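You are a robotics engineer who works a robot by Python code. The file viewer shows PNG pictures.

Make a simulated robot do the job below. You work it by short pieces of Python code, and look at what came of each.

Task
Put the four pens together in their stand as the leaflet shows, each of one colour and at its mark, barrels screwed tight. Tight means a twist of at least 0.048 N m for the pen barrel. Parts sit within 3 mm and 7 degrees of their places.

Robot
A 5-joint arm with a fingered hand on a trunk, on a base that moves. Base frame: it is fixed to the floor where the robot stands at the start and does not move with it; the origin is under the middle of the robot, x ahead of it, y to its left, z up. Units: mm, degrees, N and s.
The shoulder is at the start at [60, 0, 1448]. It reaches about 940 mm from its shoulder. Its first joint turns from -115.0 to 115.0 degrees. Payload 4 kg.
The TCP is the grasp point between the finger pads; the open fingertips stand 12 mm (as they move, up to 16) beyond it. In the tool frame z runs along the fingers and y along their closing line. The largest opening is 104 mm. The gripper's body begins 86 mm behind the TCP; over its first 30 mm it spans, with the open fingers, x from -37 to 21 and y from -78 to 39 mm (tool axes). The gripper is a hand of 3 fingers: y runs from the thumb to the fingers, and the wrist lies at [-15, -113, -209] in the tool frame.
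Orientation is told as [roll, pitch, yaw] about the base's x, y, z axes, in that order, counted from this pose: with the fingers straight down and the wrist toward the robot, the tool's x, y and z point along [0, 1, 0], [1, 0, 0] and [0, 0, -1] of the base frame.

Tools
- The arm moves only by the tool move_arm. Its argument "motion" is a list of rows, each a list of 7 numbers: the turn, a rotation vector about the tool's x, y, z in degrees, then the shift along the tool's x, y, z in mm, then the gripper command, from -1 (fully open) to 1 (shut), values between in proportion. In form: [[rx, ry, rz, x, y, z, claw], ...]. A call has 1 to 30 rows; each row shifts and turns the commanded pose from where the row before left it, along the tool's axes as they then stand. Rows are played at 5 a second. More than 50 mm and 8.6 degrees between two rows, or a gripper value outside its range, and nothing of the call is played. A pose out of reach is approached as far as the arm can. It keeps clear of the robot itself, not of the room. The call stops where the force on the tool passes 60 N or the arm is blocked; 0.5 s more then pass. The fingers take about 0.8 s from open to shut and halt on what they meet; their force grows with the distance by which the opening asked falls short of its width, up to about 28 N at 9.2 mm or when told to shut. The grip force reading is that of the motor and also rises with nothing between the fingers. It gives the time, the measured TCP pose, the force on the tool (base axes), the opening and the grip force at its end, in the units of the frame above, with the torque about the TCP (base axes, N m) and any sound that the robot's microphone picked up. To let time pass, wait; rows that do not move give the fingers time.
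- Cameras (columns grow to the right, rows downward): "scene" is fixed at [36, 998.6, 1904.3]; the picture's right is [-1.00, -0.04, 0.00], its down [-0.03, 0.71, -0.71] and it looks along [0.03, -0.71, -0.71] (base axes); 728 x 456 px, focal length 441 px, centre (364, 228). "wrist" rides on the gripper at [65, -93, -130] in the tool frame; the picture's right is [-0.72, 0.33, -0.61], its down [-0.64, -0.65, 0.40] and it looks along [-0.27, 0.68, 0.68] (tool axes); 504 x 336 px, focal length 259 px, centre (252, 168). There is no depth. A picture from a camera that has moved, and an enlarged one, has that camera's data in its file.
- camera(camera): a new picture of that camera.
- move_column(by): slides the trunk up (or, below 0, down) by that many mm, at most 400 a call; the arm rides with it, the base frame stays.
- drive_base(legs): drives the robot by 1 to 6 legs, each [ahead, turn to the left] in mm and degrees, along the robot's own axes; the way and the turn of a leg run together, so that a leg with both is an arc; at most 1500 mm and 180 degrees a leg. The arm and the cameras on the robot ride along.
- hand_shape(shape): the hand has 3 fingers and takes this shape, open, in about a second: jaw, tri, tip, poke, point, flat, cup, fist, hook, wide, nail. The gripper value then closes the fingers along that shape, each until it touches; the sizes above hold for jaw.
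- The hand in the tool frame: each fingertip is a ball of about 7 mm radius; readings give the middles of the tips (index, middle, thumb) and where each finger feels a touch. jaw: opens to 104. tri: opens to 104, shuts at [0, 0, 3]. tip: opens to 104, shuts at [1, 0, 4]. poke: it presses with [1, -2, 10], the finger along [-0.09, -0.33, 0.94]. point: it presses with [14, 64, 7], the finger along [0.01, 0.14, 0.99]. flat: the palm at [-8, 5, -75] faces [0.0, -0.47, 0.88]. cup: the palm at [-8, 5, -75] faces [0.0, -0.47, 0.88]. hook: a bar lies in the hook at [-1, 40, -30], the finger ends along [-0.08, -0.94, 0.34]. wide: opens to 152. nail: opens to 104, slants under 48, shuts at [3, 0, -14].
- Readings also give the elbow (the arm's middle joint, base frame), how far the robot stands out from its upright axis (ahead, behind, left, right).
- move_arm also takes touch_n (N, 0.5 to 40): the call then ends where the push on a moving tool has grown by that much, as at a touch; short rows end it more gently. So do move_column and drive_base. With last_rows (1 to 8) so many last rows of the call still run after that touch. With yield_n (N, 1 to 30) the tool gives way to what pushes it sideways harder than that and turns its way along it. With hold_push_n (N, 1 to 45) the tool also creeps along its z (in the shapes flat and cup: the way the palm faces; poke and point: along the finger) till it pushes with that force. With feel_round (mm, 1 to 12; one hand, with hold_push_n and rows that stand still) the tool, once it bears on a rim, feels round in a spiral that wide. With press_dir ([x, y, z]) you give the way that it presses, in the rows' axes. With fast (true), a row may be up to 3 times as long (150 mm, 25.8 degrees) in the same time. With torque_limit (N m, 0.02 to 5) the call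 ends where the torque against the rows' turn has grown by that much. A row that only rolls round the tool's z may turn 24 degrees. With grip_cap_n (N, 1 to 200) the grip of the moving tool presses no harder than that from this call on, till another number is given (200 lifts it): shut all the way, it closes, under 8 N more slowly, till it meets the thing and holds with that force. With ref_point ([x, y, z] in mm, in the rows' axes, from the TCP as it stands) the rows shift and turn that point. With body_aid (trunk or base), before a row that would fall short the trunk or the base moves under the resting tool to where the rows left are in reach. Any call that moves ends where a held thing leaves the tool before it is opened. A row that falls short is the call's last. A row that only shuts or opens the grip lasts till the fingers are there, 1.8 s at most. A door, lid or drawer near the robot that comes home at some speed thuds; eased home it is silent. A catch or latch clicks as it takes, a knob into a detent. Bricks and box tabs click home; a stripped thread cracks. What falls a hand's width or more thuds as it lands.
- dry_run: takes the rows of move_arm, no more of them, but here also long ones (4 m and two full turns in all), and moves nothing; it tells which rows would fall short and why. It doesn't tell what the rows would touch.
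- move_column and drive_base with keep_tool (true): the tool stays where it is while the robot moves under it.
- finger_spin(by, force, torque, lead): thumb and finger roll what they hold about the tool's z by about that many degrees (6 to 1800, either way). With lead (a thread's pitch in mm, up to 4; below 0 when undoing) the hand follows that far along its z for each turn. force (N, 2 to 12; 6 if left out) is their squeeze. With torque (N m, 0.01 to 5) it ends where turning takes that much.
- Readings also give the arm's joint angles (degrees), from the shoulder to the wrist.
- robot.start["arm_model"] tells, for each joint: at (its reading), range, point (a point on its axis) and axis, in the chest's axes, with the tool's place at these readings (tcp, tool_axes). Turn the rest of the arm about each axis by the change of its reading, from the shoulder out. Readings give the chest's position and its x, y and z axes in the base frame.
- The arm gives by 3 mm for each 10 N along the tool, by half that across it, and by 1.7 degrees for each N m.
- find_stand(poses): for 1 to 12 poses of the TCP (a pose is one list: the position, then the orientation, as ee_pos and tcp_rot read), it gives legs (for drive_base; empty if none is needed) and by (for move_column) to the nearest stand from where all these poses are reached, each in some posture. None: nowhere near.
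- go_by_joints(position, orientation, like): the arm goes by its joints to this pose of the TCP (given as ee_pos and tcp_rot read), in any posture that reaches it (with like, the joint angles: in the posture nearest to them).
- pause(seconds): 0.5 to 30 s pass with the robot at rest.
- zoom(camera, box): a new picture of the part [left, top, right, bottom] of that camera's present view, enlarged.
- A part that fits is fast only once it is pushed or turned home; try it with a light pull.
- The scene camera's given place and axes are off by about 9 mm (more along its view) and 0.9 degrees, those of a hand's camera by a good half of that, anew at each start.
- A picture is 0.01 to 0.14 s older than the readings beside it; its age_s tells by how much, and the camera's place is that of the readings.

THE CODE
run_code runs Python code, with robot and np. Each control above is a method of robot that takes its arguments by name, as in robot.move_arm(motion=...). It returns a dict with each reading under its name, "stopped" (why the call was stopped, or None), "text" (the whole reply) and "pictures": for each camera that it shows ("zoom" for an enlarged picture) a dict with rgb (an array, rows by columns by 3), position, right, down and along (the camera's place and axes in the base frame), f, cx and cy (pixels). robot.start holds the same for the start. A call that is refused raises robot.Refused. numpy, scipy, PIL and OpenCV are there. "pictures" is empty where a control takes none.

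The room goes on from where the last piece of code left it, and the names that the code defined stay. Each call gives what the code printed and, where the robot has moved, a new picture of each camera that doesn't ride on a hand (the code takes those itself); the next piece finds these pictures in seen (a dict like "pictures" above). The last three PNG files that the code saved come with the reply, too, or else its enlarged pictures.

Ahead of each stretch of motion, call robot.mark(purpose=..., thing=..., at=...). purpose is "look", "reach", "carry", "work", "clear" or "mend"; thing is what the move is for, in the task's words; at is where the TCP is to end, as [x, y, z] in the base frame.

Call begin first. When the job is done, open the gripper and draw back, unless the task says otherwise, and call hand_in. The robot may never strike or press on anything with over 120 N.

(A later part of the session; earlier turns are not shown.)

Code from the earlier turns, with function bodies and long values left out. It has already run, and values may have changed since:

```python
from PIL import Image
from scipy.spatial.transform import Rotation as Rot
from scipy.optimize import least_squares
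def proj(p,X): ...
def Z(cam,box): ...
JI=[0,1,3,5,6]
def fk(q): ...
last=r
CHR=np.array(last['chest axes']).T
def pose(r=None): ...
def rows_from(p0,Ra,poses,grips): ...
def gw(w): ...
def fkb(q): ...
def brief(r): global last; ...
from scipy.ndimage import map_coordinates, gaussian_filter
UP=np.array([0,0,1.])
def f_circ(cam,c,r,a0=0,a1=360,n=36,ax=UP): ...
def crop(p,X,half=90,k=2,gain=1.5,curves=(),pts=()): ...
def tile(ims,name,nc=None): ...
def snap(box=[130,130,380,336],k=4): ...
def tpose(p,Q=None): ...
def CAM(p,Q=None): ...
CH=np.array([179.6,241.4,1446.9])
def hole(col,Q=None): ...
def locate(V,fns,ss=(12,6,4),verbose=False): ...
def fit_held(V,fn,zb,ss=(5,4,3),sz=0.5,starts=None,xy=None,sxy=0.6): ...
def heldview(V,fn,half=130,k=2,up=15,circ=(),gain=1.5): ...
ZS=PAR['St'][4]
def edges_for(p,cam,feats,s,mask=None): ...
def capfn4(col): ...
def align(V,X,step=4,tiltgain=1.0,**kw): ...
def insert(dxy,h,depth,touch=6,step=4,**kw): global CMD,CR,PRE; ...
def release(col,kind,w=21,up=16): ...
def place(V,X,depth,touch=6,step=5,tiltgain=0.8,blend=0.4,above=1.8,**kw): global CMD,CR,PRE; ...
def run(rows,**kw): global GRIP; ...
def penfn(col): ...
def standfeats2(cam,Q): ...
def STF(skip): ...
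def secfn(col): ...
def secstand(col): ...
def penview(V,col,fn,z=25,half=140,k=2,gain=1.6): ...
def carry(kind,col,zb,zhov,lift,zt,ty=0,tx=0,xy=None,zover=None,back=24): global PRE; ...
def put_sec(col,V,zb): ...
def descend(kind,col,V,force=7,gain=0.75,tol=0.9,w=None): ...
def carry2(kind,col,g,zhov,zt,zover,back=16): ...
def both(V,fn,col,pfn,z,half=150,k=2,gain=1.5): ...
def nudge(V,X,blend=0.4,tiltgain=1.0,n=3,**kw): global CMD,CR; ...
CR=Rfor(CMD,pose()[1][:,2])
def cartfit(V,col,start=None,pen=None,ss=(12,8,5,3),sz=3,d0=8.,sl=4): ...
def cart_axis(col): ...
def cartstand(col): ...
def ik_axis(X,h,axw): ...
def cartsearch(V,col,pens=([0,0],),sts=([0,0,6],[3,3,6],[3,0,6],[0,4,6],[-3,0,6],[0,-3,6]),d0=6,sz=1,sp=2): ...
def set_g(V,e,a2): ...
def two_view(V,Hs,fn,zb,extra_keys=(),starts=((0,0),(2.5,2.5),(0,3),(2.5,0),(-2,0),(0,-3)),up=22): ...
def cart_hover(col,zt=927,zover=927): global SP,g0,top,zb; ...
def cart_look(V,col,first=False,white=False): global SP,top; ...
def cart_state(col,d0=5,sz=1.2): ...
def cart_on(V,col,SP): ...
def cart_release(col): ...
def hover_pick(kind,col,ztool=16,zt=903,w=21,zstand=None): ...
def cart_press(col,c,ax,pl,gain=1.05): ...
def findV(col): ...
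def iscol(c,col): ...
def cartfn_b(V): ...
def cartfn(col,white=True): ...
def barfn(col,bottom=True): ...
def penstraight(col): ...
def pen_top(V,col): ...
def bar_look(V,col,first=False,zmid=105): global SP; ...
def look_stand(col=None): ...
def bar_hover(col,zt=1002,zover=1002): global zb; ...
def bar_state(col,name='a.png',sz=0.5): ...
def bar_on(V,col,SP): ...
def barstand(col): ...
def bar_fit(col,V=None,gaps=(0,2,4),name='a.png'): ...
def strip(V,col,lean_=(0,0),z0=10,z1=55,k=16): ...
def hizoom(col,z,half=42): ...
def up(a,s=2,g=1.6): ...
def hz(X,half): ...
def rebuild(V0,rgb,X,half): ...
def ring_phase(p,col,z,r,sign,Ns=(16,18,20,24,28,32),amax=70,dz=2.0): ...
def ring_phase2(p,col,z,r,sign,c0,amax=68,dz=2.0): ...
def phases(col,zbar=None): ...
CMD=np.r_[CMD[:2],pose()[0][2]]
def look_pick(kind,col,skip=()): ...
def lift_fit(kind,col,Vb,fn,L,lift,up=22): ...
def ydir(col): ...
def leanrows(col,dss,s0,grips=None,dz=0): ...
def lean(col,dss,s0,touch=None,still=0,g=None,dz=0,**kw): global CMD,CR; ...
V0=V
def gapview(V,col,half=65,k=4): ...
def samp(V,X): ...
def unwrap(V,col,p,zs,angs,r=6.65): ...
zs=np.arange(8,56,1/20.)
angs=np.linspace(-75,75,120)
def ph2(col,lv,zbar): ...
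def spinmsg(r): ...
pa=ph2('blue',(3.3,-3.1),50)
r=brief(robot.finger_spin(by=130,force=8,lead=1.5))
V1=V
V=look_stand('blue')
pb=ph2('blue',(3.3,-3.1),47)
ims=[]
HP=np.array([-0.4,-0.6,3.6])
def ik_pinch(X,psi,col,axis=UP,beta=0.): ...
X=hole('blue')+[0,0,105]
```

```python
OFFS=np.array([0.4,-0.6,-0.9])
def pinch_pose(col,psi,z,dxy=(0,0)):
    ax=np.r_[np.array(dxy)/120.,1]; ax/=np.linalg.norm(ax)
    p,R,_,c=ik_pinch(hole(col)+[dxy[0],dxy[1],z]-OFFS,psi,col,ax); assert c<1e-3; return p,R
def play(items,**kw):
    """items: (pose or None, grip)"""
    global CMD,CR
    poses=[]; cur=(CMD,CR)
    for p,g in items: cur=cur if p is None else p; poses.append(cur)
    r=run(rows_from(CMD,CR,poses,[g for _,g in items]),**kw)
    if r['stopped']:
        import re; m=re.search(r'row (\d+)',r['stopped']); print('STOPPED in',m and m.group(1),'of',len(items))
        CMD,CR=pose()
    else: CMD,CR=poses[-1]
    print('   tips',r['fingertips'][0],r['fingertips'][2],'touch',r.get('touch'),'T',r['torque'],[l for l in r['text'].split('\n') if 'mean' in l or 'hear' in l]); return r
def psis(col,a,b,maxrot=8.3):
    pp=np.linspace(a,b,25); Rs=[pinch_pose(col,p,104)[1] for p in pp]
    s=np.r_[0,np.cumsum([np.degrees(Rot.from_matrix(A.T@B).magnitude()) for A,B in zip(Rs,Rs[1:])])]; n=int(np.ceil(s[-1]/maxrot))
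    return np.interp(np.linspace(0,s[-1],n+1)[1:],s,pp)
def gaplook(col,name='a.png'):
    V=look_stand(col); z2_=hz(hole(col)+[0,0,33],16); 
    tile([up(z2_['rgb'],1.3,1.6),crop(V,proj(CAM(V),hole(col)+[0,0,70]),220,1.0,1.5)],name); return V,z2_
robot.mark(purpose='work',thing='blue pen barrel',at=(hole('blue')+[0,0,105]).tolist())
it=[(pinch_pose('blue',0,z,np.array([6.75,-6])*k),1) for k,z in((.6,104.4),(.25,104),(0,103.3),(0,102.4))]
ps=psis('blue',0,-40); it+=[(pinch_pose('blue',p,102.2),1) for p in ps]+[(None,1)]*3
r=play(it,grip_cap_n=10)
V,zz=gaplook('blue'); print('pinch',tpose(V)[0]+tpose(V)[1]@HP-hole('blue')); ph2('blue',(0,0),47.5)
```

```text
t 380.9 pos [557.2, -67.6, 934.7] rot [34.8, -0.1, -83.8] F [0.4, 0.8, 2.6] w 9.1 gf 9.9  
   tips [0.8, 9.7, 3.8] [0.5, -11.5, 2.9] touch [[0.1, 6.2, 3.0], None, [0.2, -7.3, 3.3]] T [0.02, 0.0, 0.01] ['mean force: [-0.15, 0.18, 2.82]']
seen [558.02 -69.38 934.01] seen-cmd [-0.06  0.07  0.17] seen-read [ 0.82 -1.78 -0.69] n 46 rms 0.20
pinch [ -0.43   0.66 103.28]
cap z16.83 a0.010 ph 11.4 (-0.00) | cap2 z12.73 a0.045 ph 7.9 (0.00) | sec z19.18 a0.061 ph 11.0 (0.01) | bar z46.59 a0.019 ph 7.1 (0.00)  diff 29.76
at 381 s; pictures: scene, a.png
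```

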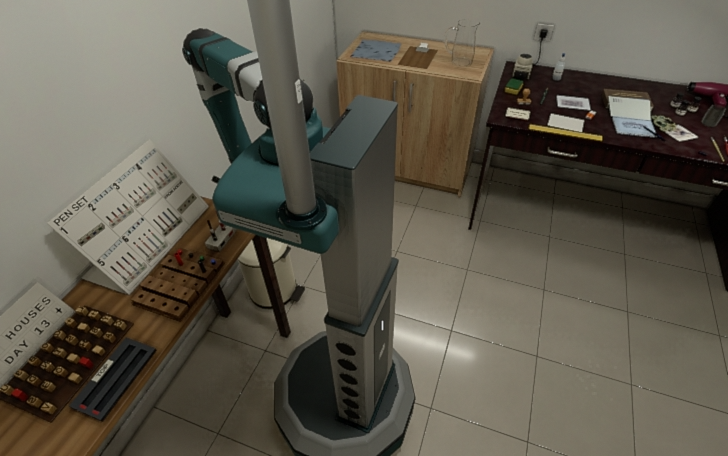

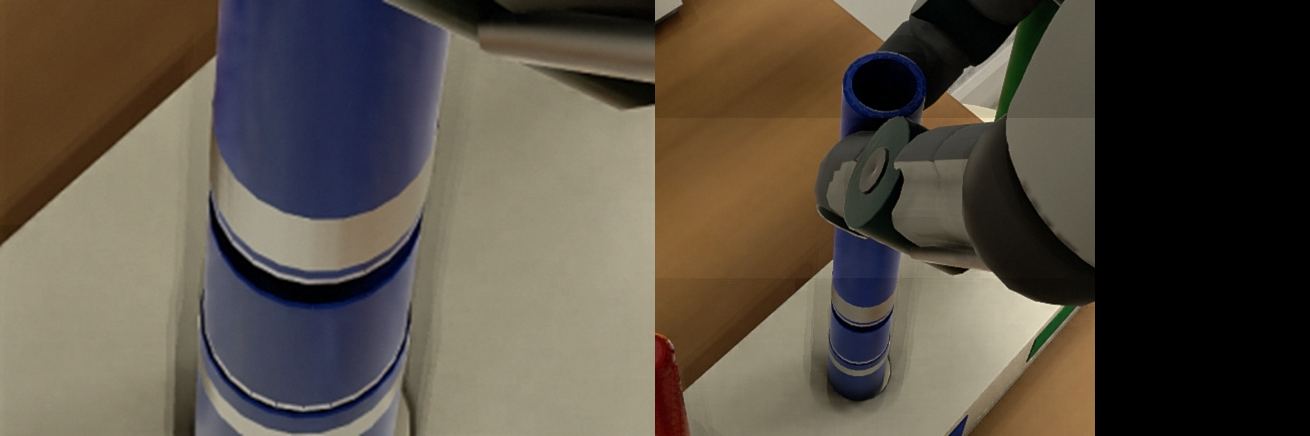

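```python
a=Z('scene',[85,215,165,295]); b=Z('scene',[130,175,215,260]); c=Z('scene',[45,135,215,300])
for n,z in(('a',a),('b',b),('c',c)): Image.fromarray(z['rgb']).resize((z['rgb'].shape[1]*3//2,z['rgb'].shape[0]*3//2),Image.LANCZOS).save(n+'.png')
```

```text
at 381 s; pictures: a.png, b.png, c.png
```

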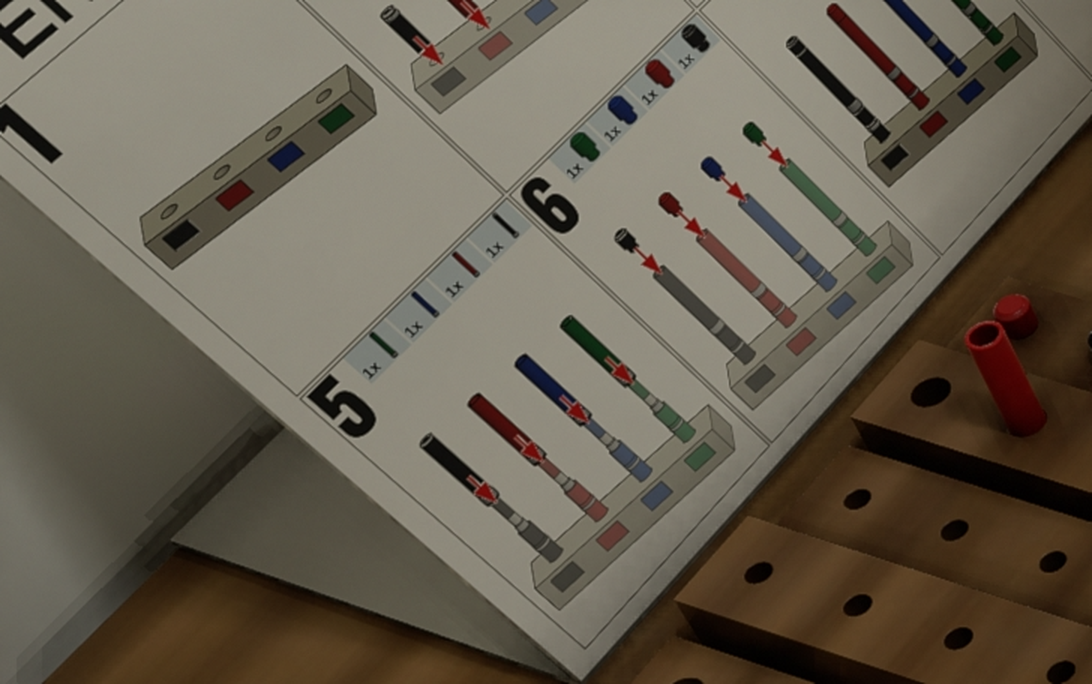

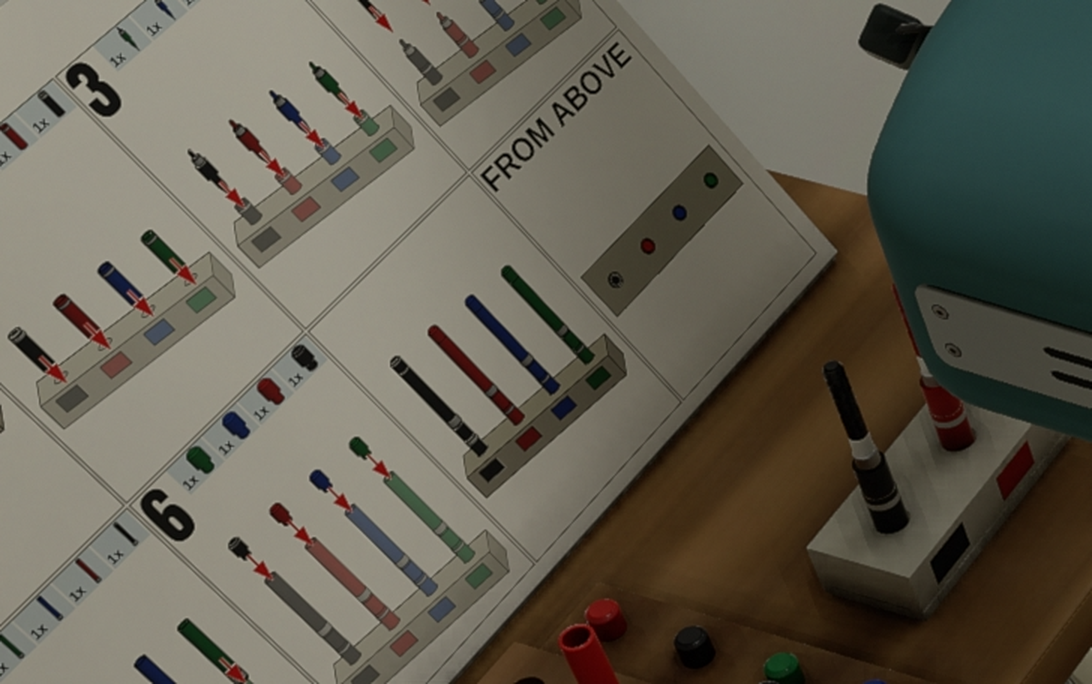

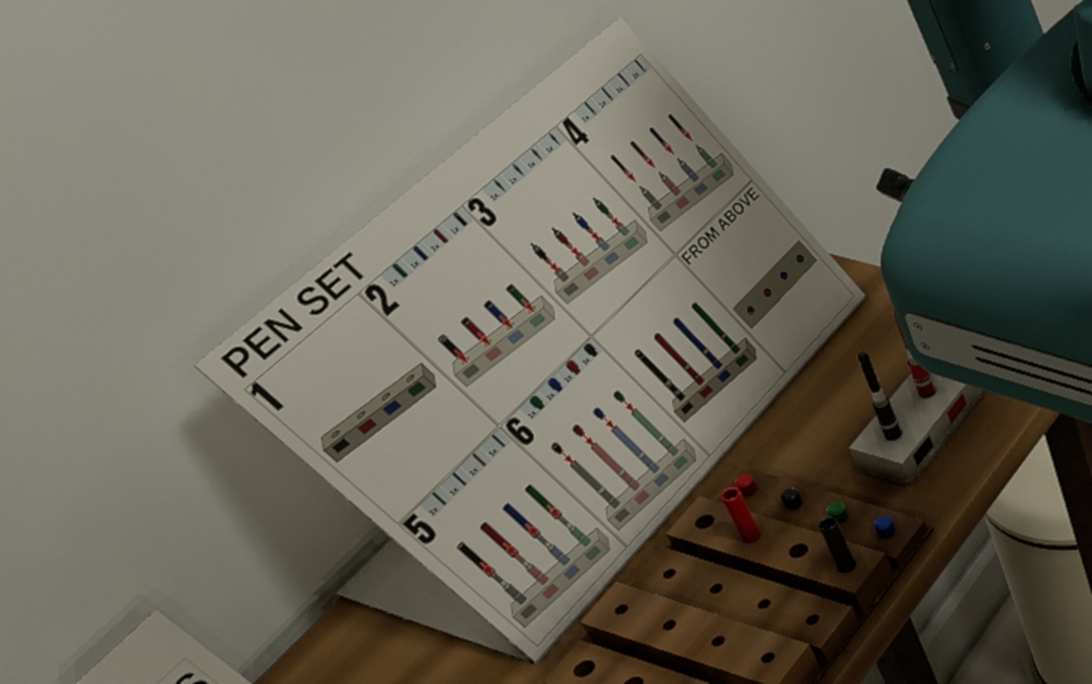

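```python
PS_F=psis('blue',42,-40); PS_B=psis('blue',-40,42); print(len(PS_F),len(PS_B))
zz0=zz
g0=gw(22)
it=[(None,g0)]+[(pinch_pose('blue',p,z),g0) for p,z in zip(PS_B,np.minimum(102.2+np.arange(1,20)*0.9,105))]+[(None,g0),(None,1)]
r=play(it,grip_cap_n=12)
V=look_stand('blue'); print('pinch',tpose(V)[0]+tpose(V)[1]@HP-hole('blue'))
tile([crop(V,proj(CAM(V),hole('blue')+[0,0,70]),260,1.2,1.5)],'a.png')
```

```text
14 14
t 386.4 pos [560.2, -65.0, 933.8] rot [-35.2, -0.3, -1.8] F [0.1, -0.2, 0.1] w 9.6 gf 5.3  
   tips [0.4, 8.5, 3.6] [-0.1, -12.6, 2.8] touch [[0.1, 3.6, 4.2], None, [-1.5, -7.3, 4.6]] T [0.0, 0.0, 0.03] ['mean force: [-0.11, 0.06, 0.3]']
seen [560.23 -65.57 934.33] seen-cmd [-0.15  0.7  -1.82] seen-read [ 0.03 -0.57  0.53] n 84 rms 0.48
pinch [ -0.53   1.31 104.07]
at 386 s; pictures: scene, a.png
```

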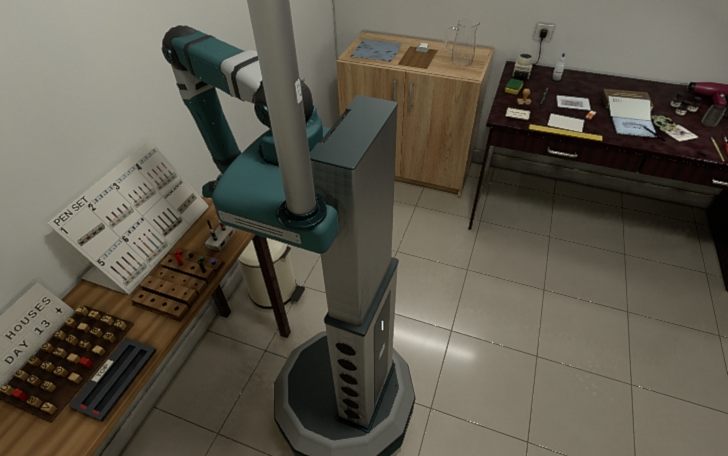

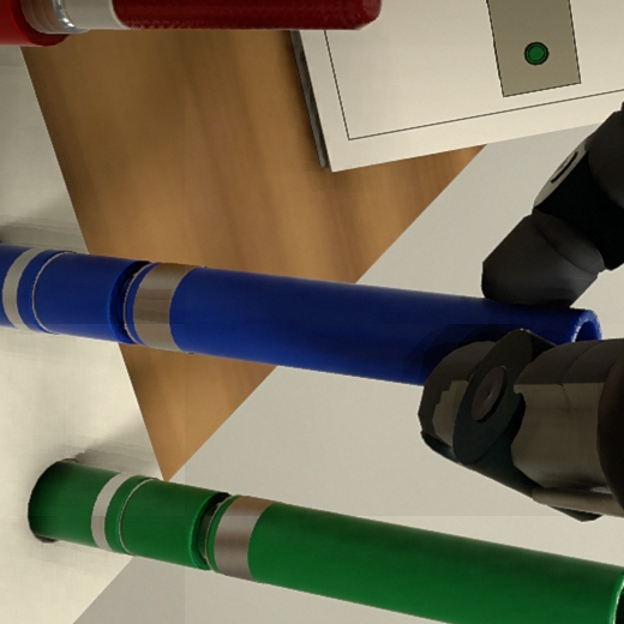

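```python
def side(col,V=None):
    """gap between the section's shoulder and the barrel, from the side view"""
    z=hz(hole(col)+[0,0,32],17); zs_=np.arange(8,52,0.02); cam=z
    c0=hole(col); d=cam['position']-c0; d[2]=0; d/=np.linalg.norm(d); e=np.cross(UP,d); a=np.radians(np.linspace(-70,70,80))
    X=c0+zs_[None,:,None]*UP+6.6*(np.cos(a)[:,None,None]*d+np.sin(a)[:,None,None]*e); uv=proj(cam,X.reshape(-1,3))
    A_=np.stack([map_coordinates(z['rgb'][...,c].astype(float),[uv[:,1]-.5,uv[:,0]-.5],order=1) for c in range(3)],-1).reshape(len(a),len(zs_),3)
    pr=A_[32:48].mean(0); wh=pr.min(1); rd=gaussian_filter(wh,5)-gaussian_filter(wh,30); g=gaussian_filter(wh,8,order=1)
    pk=lambda f,a,b:zs_[(zs_>a)&(zs_<b)][np.argmax(f[(zs_>a)&(zs_<b)])]
    bt=pk(-g,40.5,51); ct=pk(-g,13.5,18.6); sr=pk(rd,ct+2.4,ct+5)
    print('%s: cap band top %.2f sec ring %.2f barrel band top %.2f | bt-sr %.2f'%(col,ct,sr,bt,bt-sr)); return z,bt-sr
sb,_=side('blue'); sg,_=side('green'); ph2('blue',(0,0),47)
tile([up(sb['rgb'],1.3,1.6),up(sg['rgb'],1.3,1.6)],'b.png')
it=[(None,1),(pinch_pose('blue',42,103),1),(pinch_pose('blue',42,101.3),1)]+[(pinch_pose('blue',p,z),1) for p,z in zip(PS_F,np.linspace(101.0,99.5,len(PS_F)))]+[(None,1)]*3
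r=play(it,grip_cap_n=12)
V,zz=gaplook('blue'); print('pinch',tpose(V)[0]+tpose(V)[1]@HP-hole('blue')); ph2('blue',(0,0),47.2)
tile([up(zz0['rgb'],1.3,1.6),up(zz['rgb'],1.3,1.6)],'c.png')
```

```text
blue: cap band top 17.40 sec ring 20.98 barrel band top 48.94 | bt-sr 27.96
green: cap band top 17.30 sec ring 20.74 barrel band top 48.66 | bt-sr 27.92
cap z17.48 a0.025 ph 11.0 (0.00) | cap2 z14.44 a0.026 ph 11.1 (0.00) | sec z20.76 a0.027 ph 14.6 (-0.00) | bar z48.62 a0.013 ph 10.6 (-0.01)  diff 31.14
t 390.9 pos [557.6, -68.1, 930.1] rot [34.6, 0.0, -83.6] F [0.6, 0.0, -0.1] w 0.1 gf 9.4  
   tips [1.7, 2.2, 3.5] [0.2, -8.1, 3.1] touch [[-0.1, 3.0, -14.3], None, None] T [0.02, 0.01, -0.02] ['mean force: [0.51, -0.21, 0.55]']
seen [558.59 -69.43 929.78] seen-cmd [ 0.52  0.01 -1.36] seen-read [ 0.99 -1.33 -0.32] n 48 rms 0.28
pinch [ 0.13  0.61 99.05]
cap z17.00 a0.043 ph 0.3 (-0.03) | cap2 z14.24 a0.013 ph 14.2 (-0.24) | sec z20.19 a0.035 ph 9.5 (-0.59) | bar z47.85 a0.028 ph 12.5 (-0.13)  diff 30.85
at 391 s; pictures: scene, b.png, a.png, c.png
```

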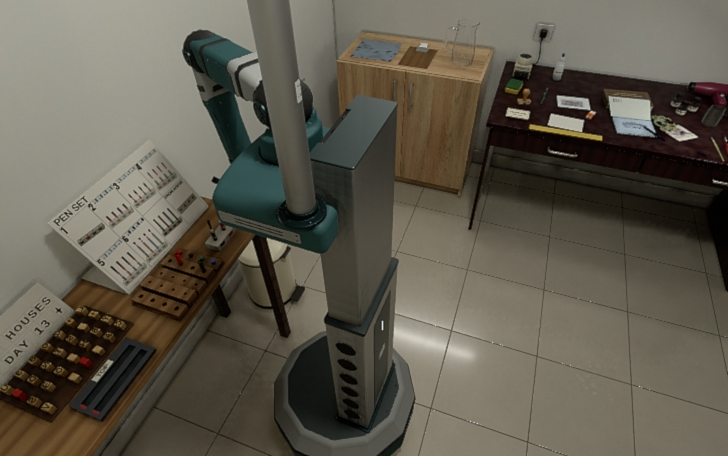

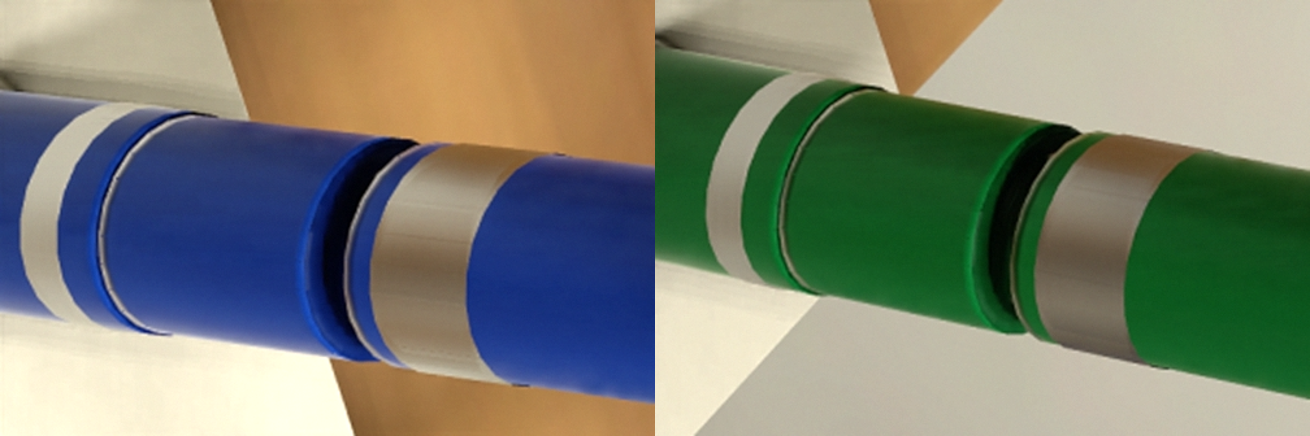

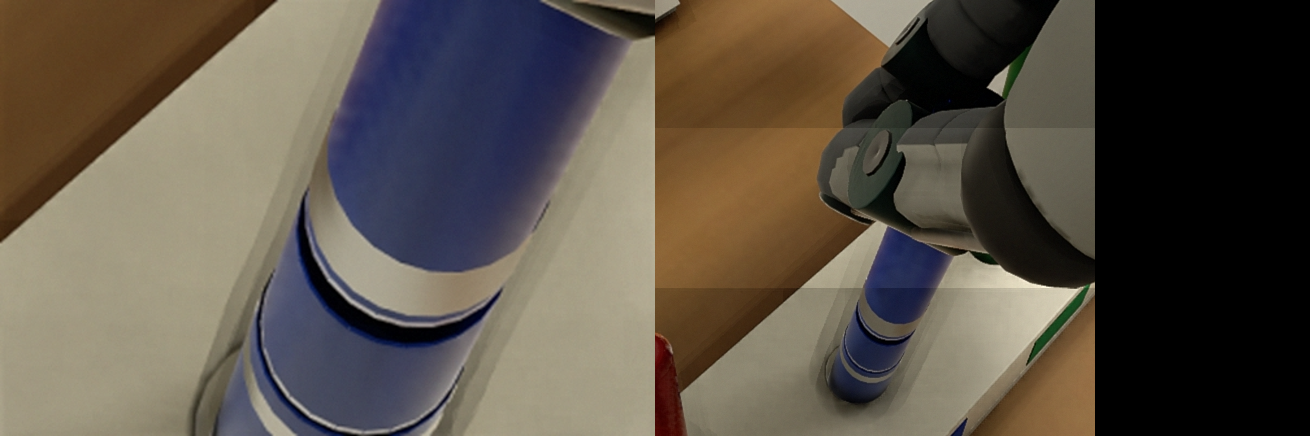

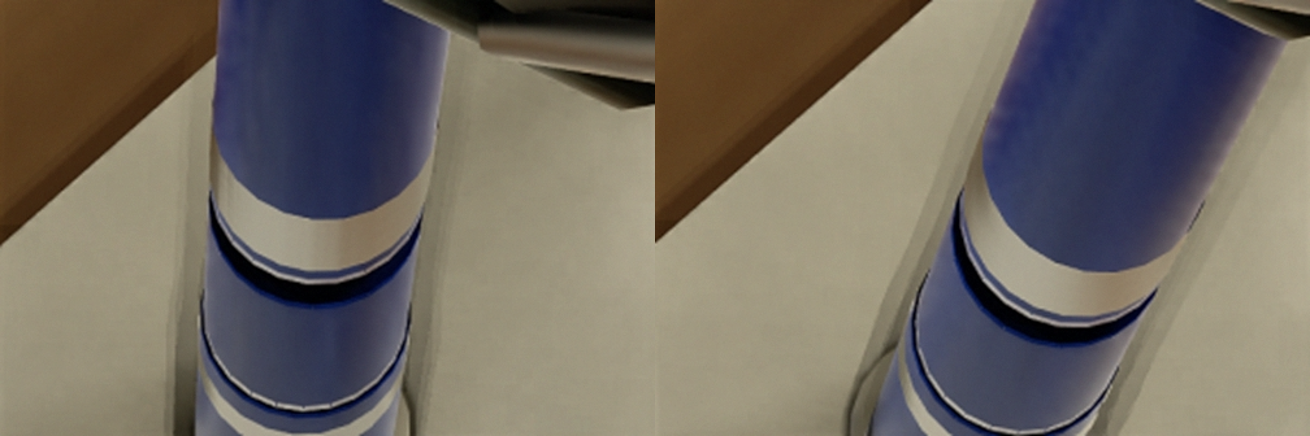

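```python
a=Z('scene',[118,222,146,250]); b=Z('scene',[148,212,176,240]); w=robot.camera(camera='wrist')['pictures']['wrist']
for n,z in(('a',a),('b',b),('c',w)): Image.fromarray(np.clip(z['rgb']*1.5,0,255).astype(np.uint8)).resize((z['rgb'].shape[1]*2,z['rgb'].shape[0]*2),Image.LANCZOS).save(n+'.png')
```

```text
at 391 s; pictures: a.png, b.png, c.png
```

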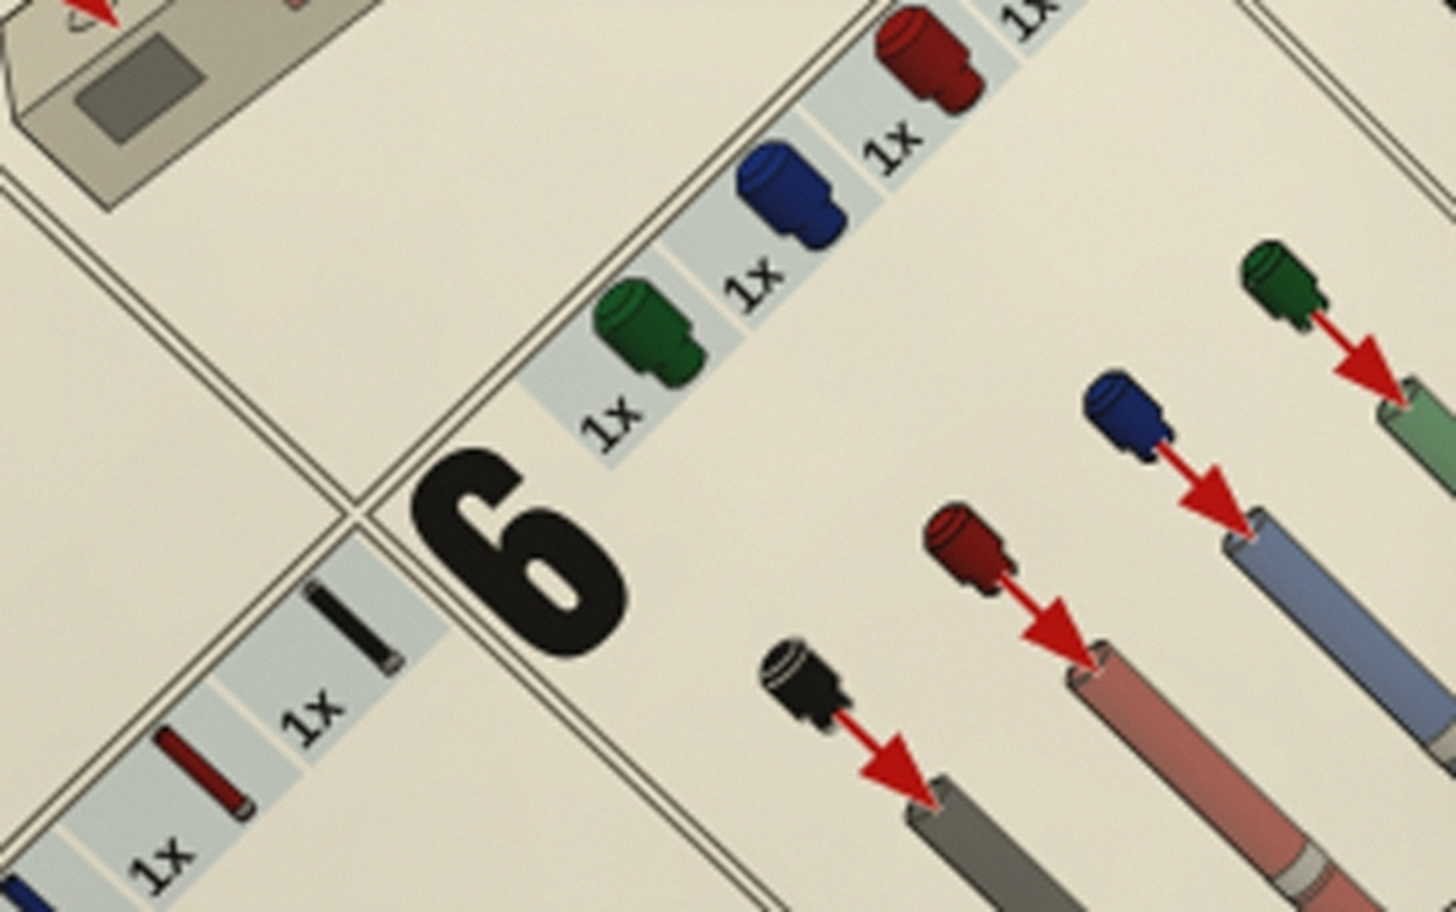

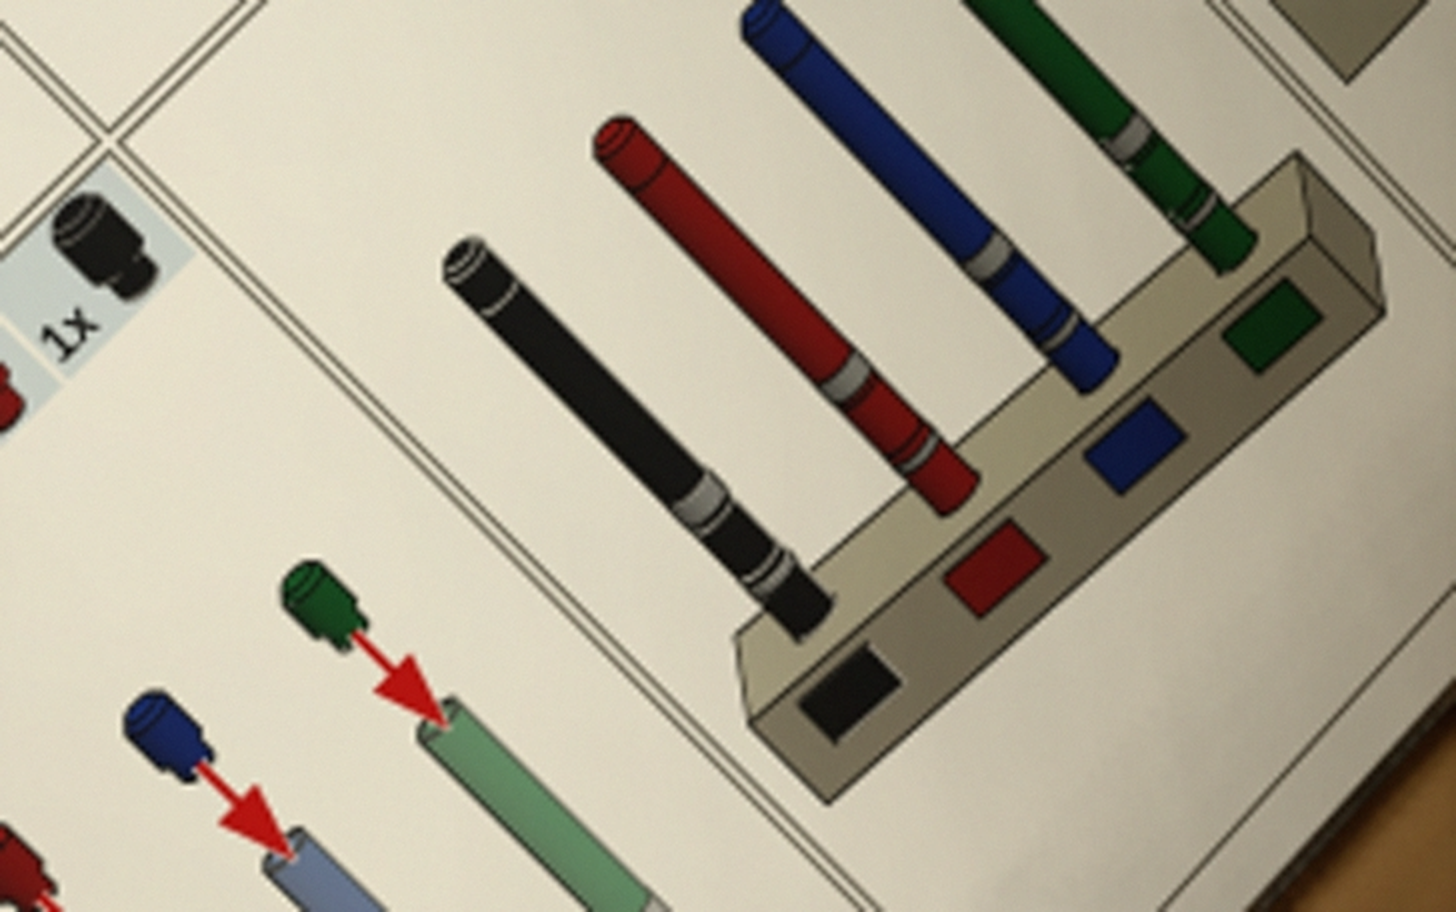

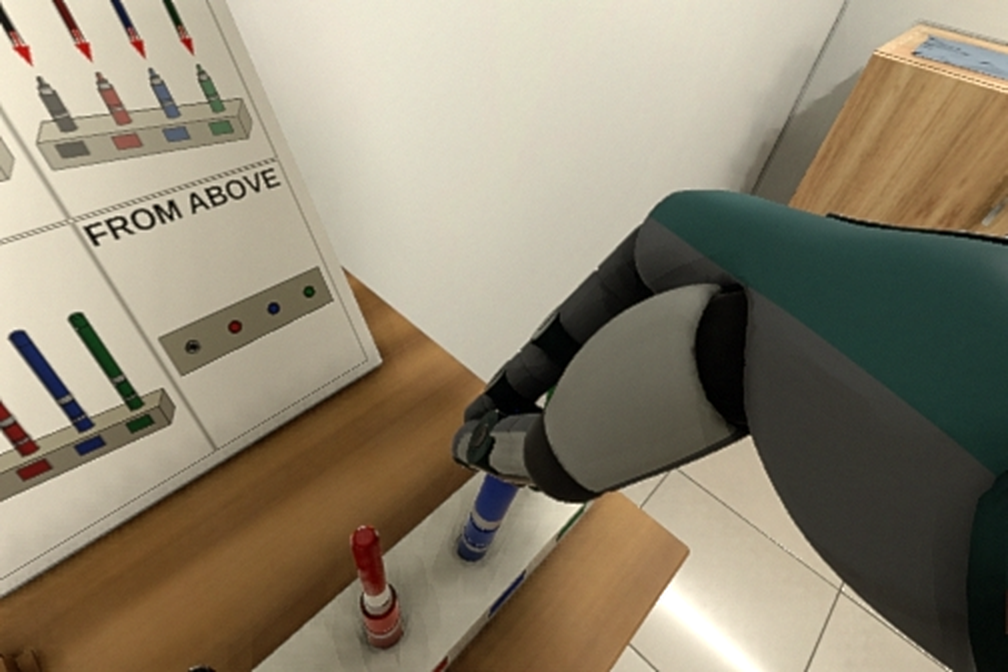

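```python
def Q7(x): q=np.zeros(7); q[JI]=x; return q
_,Ra=fkb(Q7([20,75,110,-40,0])); _,Rb=fkb(Q7([20,75,110,-40,10])); AX=Rot.from_matrix(Ra.T@Rb).as_rotvec(); AX/=np.linalg.norm(AX); print('roll axis in tool',AX)
def gam(x):
    p,R=fkb(Q7(x)); a=R@AX; w=p+R@np.array([-15,-113,-209.]); d=w[:2]-(CH+CHR@np.array([60,0,0.]))[:2]; d/=np.linalg.norm(d); return np.degrees(np.arctan2(a[:2]@d,-a[2]))
def ik_roll(X,h,g_,roll):
    def f(x):
        x5=np.r_[x,roll]; p,R=fkb(Q7(x5)); return np.r_[p+R@h-X,(gam(x5)-g_)*5]
    r=least_squares(f,[20,75,110,-40+(37-g_)]); assert r.cost<1e-3,r.cost; x=np.r_[r.x,roll]; return fkb(Q7(x))+(x,)
TIP=np.array([14,63,0.])
for col in('black','red','blue','green'):
    for ro in(-168,-60,60,168):
        p,R,x=ik_roll(hole(col)+[0,0,118],TIP,0,ro); print(col,ro,p,x,R@AX)
xq=np.array(last['joint_angles'])[JI] if 'joint_angles' in last else None; print(last.keys()); print(xq, gam(xq) if xq is not None else '')
```

```text
roll axis in tool [0.  0.6 0.8]
black -168 [639.65   6.6  983.46] [   5.25   64.31  104.92   10.75 -168.  ] [ 0.  0. -1.]
black -60 [552.84  -9.72 983.45] [ 12.74  64.17 105.53  10.28 -60.  ] [ 0.  0. -1.]
black 60 [576.2   75.88 983.46] [  9.07  62.34 114.9    2.74  60.  ] [ 0.  0. -1.]
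black 168 [643.24  28.81 983.46] [  4.36  63.74 107.4    8.85 168.  ] [ 0.  0. -1.]
red -168 [621.51 -46.62 983.46] [  12.11   64.94  102.44   12.61 -168.  ] [ 0.  0. -1.]
red -60 [533.49 -52.6  983.45] [ 19.39  64.77 103.07  12.14 -60.  ] [ 0.  0. -1.]
red 60 [566.7   29.74 983.46] [ 15.82  62.7  112.68   4.61  60.  ] [ 0.  0. -1.]
red 168 [627.72 -25.01 983.46] [ 11.26  64.3  104.99  10.7  168.  ] [ 0.  0. -1.]
blue -168 [602.93 -99.15 983.46] [  18.55   65.95   98.73   15.31 -168.  ] [ 0.  0. -1.]
blue -60 [514.93 -95.46 983.46] [ 25.53  65.76  99.39  14.83 -60.  ] [ 0.  0. -1.]
blue 60 [556.89 -17.13 983.46] [ 22.11  63.32 109.38   7.29  60.  ] [ 0.  0. -1.]
blue 168 [611.52 -78.41 983.46] [ 17.73  65.22 101.38  13.39 168.  ] [ 0.  0. -1.]
green -168 [ 584.14 -150.94  983.46] [  24.45   67.43   93.77   18.78 -168.  ] [ 0.  0. -1.]
green -60 [ 497.11 -138.5   983.46] [ 31.09  67.22  94.47  18.3  -60.  ] [ 0.  0. -1.]
green 60 [546.62 -64.62 983.46] [ 27.84  64.29 105.    10.69  60.  ] [ 0.  0. -1.]
green 168 [ 594.81 -131.23  983.46] [ 23.67  66.58  96.57  16.84 168.  ] [ 0.  0. -1.]
dict_keys(['stopped', 'text', 'time', 'ee_pos', 'tcp_rot', 'contact_force', 'mean force', 'torque', 'gripper_width', 'finger_force', 'shape', 'fingertips', 'touch', 'joint angles', 'elbow', "joints allow a turn about the tool's z of", 'trunk travel left (down, up)', 'robot x, y, heading', 'stands out', 'chest position', 'chest axes', 'pictures'])
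None
at 391 s; pictures: none, as the robot has not moved
```

```python
xq=np.array(last['joint angles'])[JI]; g_now=gam(xq); print(xq,g_now)
H0=np.zeros(3)
def swing(Xs,gs,rolls,h=H0): return [ik_roll(X,h,g_,ro)[:2] for X,g_,ro in zip(Xs,gs,rolls)]
def rots(poses): 
    P=[(CMD,CR)]+list(poses); return np.round([np.degrees(Rot.from_matrix(a[1].T@b[1]).magnitude()) for a,b in zip(P,P[1:])],1),np.round([np.linalg.norm(a[0]-b[0]) for a,b in zip(P,P[1:])],1)
x0=ik_pinch(hole('blue')+[0,0,99.5]-OFFS,-40,'blue')[2]; g_now=gam(x0)
pT,RT,_=ik_roll(hole('blue')+[0,0,134]-OFFS,TIP,0,-100)
n=21; u=np.arange(1,n+1)/n; v=np.clip((u*n-2)/(n-2),0,1)
zz_=CMD[2]+(pT[2]-CMD[2])*(1-(1-u)**3.2)
Xs=[np.r_[CMD[:2]+(pT[:2]-CMD[:2])*a,z] for a,z in zip(v,zz_)]
poses=swing(Xs,g_now*(1-v),x0[4]+(-100-x0[4])*v); print(rots(poses)); print(zz_[:5])
robot.mark(purpose='mend',thing='blue pen barrel',at=pT.tolist())
g0=gw(28)
r=play([(None,g0)]+[(p,g0) for p in poses])
r=brief(robot.hand_shape(shape='point')); print(r['text'])
V=snap([130,60,400,280]); tile([up(V['rgb'],0.9,1.4)],'a.png')
```

```text
[ 26.7  84.7 114.2 -67.8  48.9] 48.88474391484907
(array([0. , 0. , 8.2, 8.3, 8.3, 8.4, 8.4, 8.5, 8.5, 8.5, 8.6, 8.6, 8.6, 8.5, 8.5, 8.5, 8.4, 8.4, 8.3, 8.2, 8.1]), array([10. ,  9. ,  8.4,  7.6,  6.8,  6. ,  5.4,  4.8,  4.3,  3.9,  3.5,  3.3,  3. ,  2.9,  2.8,  2.7,  2.7,  2.7,  2.7,  2.7,  2.7]))
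[941.14 950.1  958.09 965.15 971.36]
t 396.9 pos [544.7, -116.6, 999.4] rot [-0.2, 37.0, 57.2] F [-1.0, 0.5, 0.6] w 27.8 gf 0.0  
   tips [0.2, 21.2, 4.2] [0.1, -22.7, 3.3] touch None T [-0.01, -0.02, 0.03] []
t 398.5 pos [545.2, -116.6, 999.2] rot [-0.2, 37.0, 57.2] F [-0.4, -0.9, 0.1] w 0.0 gf 0.1  
time: 398.5
ee_pos: [545.2, -116.6, 999.2]
tcp_rot: [-0.2, 37.0, 57.2]
contact_force: [-0.4, -0.9, 0.1]
torque: [0.03, 0.02, -0.02]
gripper_width: 0.0
finger_force: 0.1
shape: point
fingertips: [[13.8, 66.1, -1.8], [-9.9, -7.6, -52.6], [18.0, 34.2, -28.5]]
joint angles: [23.0, 64.2, 0.0, 98.4, 0.0, 17.3, -100.0]
elbow: [472.9, -0.4, 1562.2]
trunk travel left (down, up): [-961.0, 29.0]
robot x, y, heading: [178.2, 242.6, -19.8]
stands out: [542.0, 286.0, 326.0, 326.0]
chest position: [179.5, 241.4, 1447.1]
chest axes: [[0.9403, -0.3403, 0.0], [0.3403, 0.9403, 0.0], [0.0, 0.0, 1.0]]
at 398 s; pictures: scene, a.png
```

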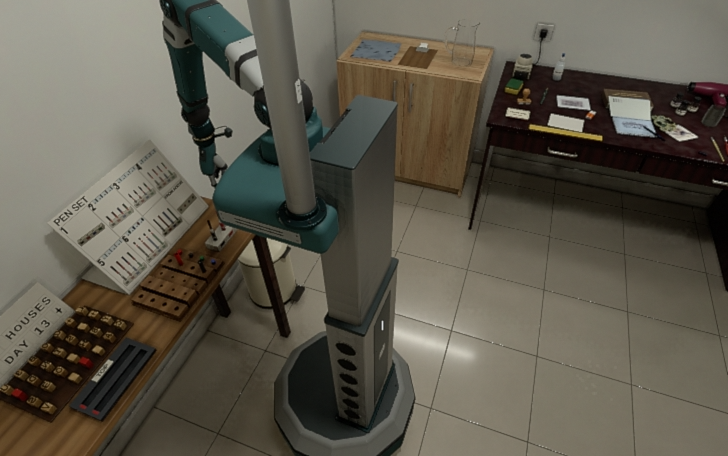

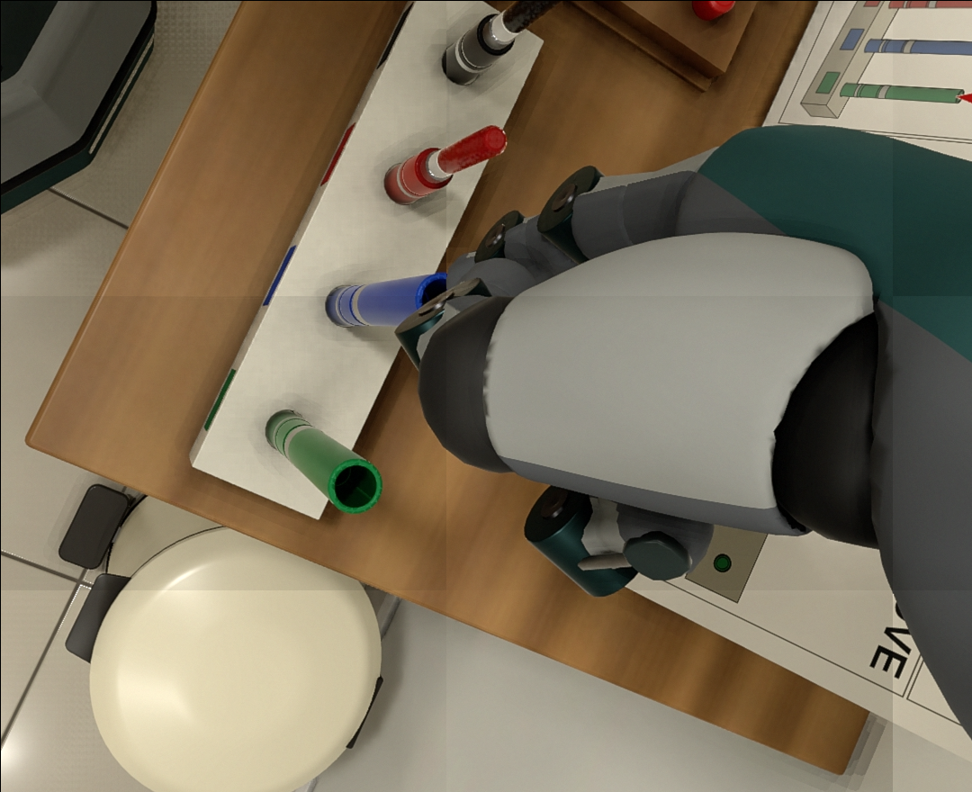

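```python
locate(V,STF(['blue']),ss=(14,7,4))
cam=CAM(V); t,R=tpose(V); TIP=np.array([13.8,65.5,-1.5]); print('tip over hole',t+R@TIP-hole('blue'))
cv=[proj(cam,f_circ(cam,hole(c)+[0,0,113.3],rr)[0]) for c in('blue','green') for rr in(5.15,6.6)]+[proj(cam,f_circ(cam,hole(c),7.5)[0]) for c in('blue','green','red')]+[proj(cam,f_circ(cam,t+R@TIP,7)[0])]
tile([crop(V,proj(cam,hole('blue')+[-5,-15,80]),220,2,1.4,curves=cv)],'a.png')
```

```text
seen [ 543.67 -118.08  998.97] seen-cmd [-0.32  0.38 -1.39] seen-read [-1.53 -1.48 -0.23] n 72 rms 0.26
tip over hole [  0.97   3.31 133.18]
at 398 s; pictures: a.png
```

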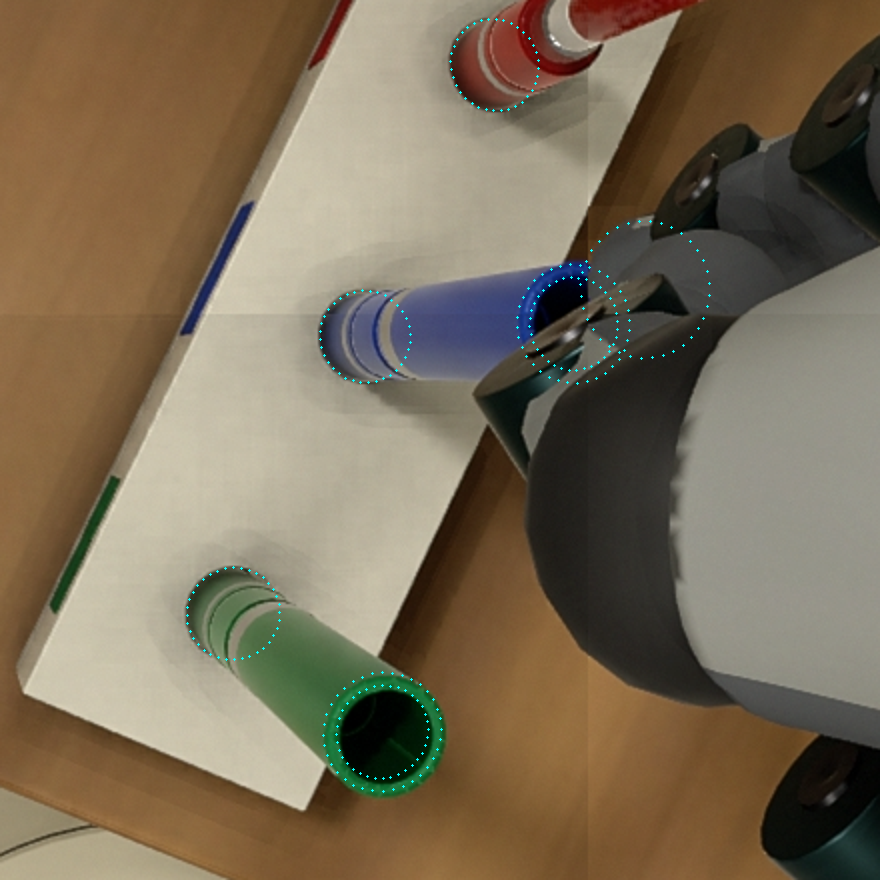

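```python
OFFS=np.array([-0.1,0.1,-1.2]); GRIP=-1
X0=CMD+CR@TIP; X1=hole('blue')+[0,0,120.5]-OFFS
n=8; u=np.arange(1,n+1)/n
poses=swing([np.r_[X0[:2]+(X1-X0)[:2]*min(1,a*1.5),X0[2]+(X1-X0)[2]*a] for a in u],0*u,-100-66*u,TIP); print(rots(poses))
robot.mark(purpose='reach',thing='blue pen barrel',at=poses[-1][0].tolist())
r=play([(p,-1) for p in poses]); z_free=r['ee_pos'][2]
AXL=[0,0.6,0.8]
r=brief(robot.move_arm(motion=[[0,0,0,0,0,0,-1]]*6,hold_push_n=10,press_dir=AXL)); print(r['text'])
V=snap([130,60,400,280]); locate(V,STF(['blue']),ss=(14,7,4)); cam=CAM(V); t,R=tpose(V); tp=np.array(r['fingertips'][0]); print('tip over hole',t+R@tp-hole('blue'))
tile([crop(V,proj(cam,hole('blue')+[0,0,80]),150,2.4,1.4,curves=[proj(cam,f_circ(cam,hole('blue')+[0,0,113.3],6.6)[0])])],'a.png')
```

```text
(array([8.8, 8.8, 8.8, 8.8, 8.8, 8.8, 8.8, 8.7]), array([8.5, 8.4, 8.4, 8.3, 8.2, 8.4, 8.6, 8.5]))
Traceback (most recent call last):
  File "code159", line 7, in <module>
    r=play([(p,-1) for p in poses]); z_free=r['ee_pos'][2]
  File "code151", line 11, in play
    r=run(rows_from(CMD,CR,poses,[g for _,g in items]),**kw)
  File "code64", line 6, in run
    r=brief(robot.move_arm(motion=al,**kw)); GRIP=rows[-1][6]; return r
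            ~~~~~~~~~~~~~~^^^^^^^^^^^^^^^^
Refused: row 1 steps farther than a row can; nothing moved
at 398 s; pictures: scene
```

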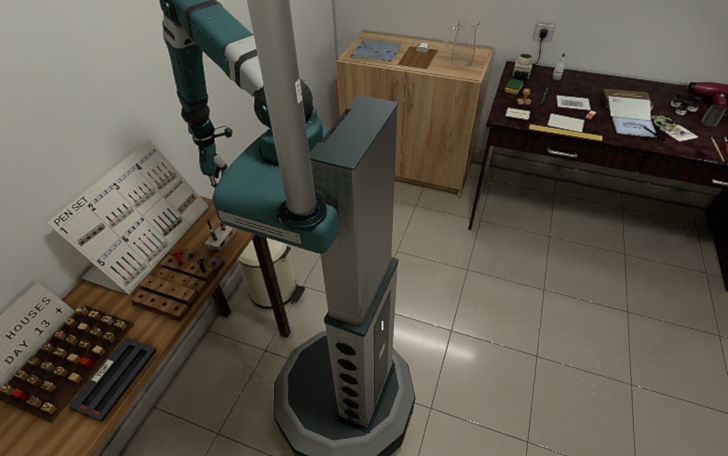

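```python
n=9; u=np.arange(1,n+1)/n
poses=swing([np.r_[X0[:2]+(X1-X0)[:2]*min(1,a*1.5),X0[2]+(X1-X0)[2]*a] for a in u],0*u,-100-66*u,TIP); print(rots(poses))
r=play([(p,-1) for p in poses]); z_free=r['ee_pos'][2]
AXL=[0,0.6,0.8]
r=brief(robot.move_arm(motion=[[0,0,0,0,0,0,-1]]*6,hold_push_n=10,press_dir=AXL)); print(r['text'])
V=snap([130,60,400,280]); locate(V,STF(['blue']),ss=(14,7,4)); cam=CAM(V); t,R=tpose(V); tp=np.array(r['fingertips'][0]); print('tip over hole',t+R@tp-hole('blue'))
tile([crop(V,proj(cam,hole('blue')+[0,0,80]),150,2.4,1.4,curves=[proj(cam,f_circ(cam,hole('blue')+[0,0,113.3],6.6)[0])])],'a.png')
```

```text
(array([7.8, 7.8, 7.8, 7.8, 7.8, 7.8, 7.8, 7.8, 7.8]), array([7.6, 7.5, 7.5, 7.4, 7.3, 7.2, 7.7, 7.6, 7.6]))
t 400.7 pos [604.2, -101.1, 987.1] rot [0.0, 37.0, 127.4] F [0.6, 0.4, 1.3] w 95.9 gf 0.1  
   tips [13.8, 62.4, 0.3] [16.8, 31.6, -27.2] touch [[18.7, 68.5, 5.3], None, None] T [0.06, 0.05, 0.0] []
t 402.4 pos [602.9, -101.0, 982.6] rot [0.1, 36.8, 127.3] F [-0.8, 0.0, 7.0] w 95.9 gf 0.1  
time: 402.4
ee_pos: [602.9, -101.0, 982.6]
tcp_rot: [0.1, 36.8, 127.3]
contact_force: [-0.8, 0.0, 7.0]
mean force: [0.07, 0.04, 5.51]
torque: [0.26, 0.28, -0.02]
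gripper_width: 95.9
finger_force: 0.1
shape: point
fingertips: [[13.7, 62.1, -1.0], [-9.6, -7.3, -57.3], [16.8, 31.6, -27.2]]
touch: [[14.8, 66.2, 0.4], -, -]
joint angles: [18.6, 66.5, 0.0, 97.7, 0.0, 16.0, -165.8]
elbow: [492.1, 15.3, 1551.5]
joints allow a turn about the tool's z of: [0.0, 0.0]
trunk travel left (down, up): [-961.0, 29.0]
robot x, y, heading: [178.2, 242.6, -19.8]
stands out: [547.0, 286.0, 326.0, 326.0]
chest position: [179.7, 240.7, 1447.1]
chest axes: [[0.9403, -0.3403, 0.0003], [0.3403, 0.9403, -0.0002], [-0.0003, 0.0003, 1.0]]
seen [ 604.34 -103.75  982.28] seen-cmd [ 0.89 -0.44 -5.19] seen-read [ 1.44 -2.75 -0.32] n 15 rms 0.10
tip over hole [  2.82  -2.81 118.3 ]
at 402 s; pictures: scene, a.png
```

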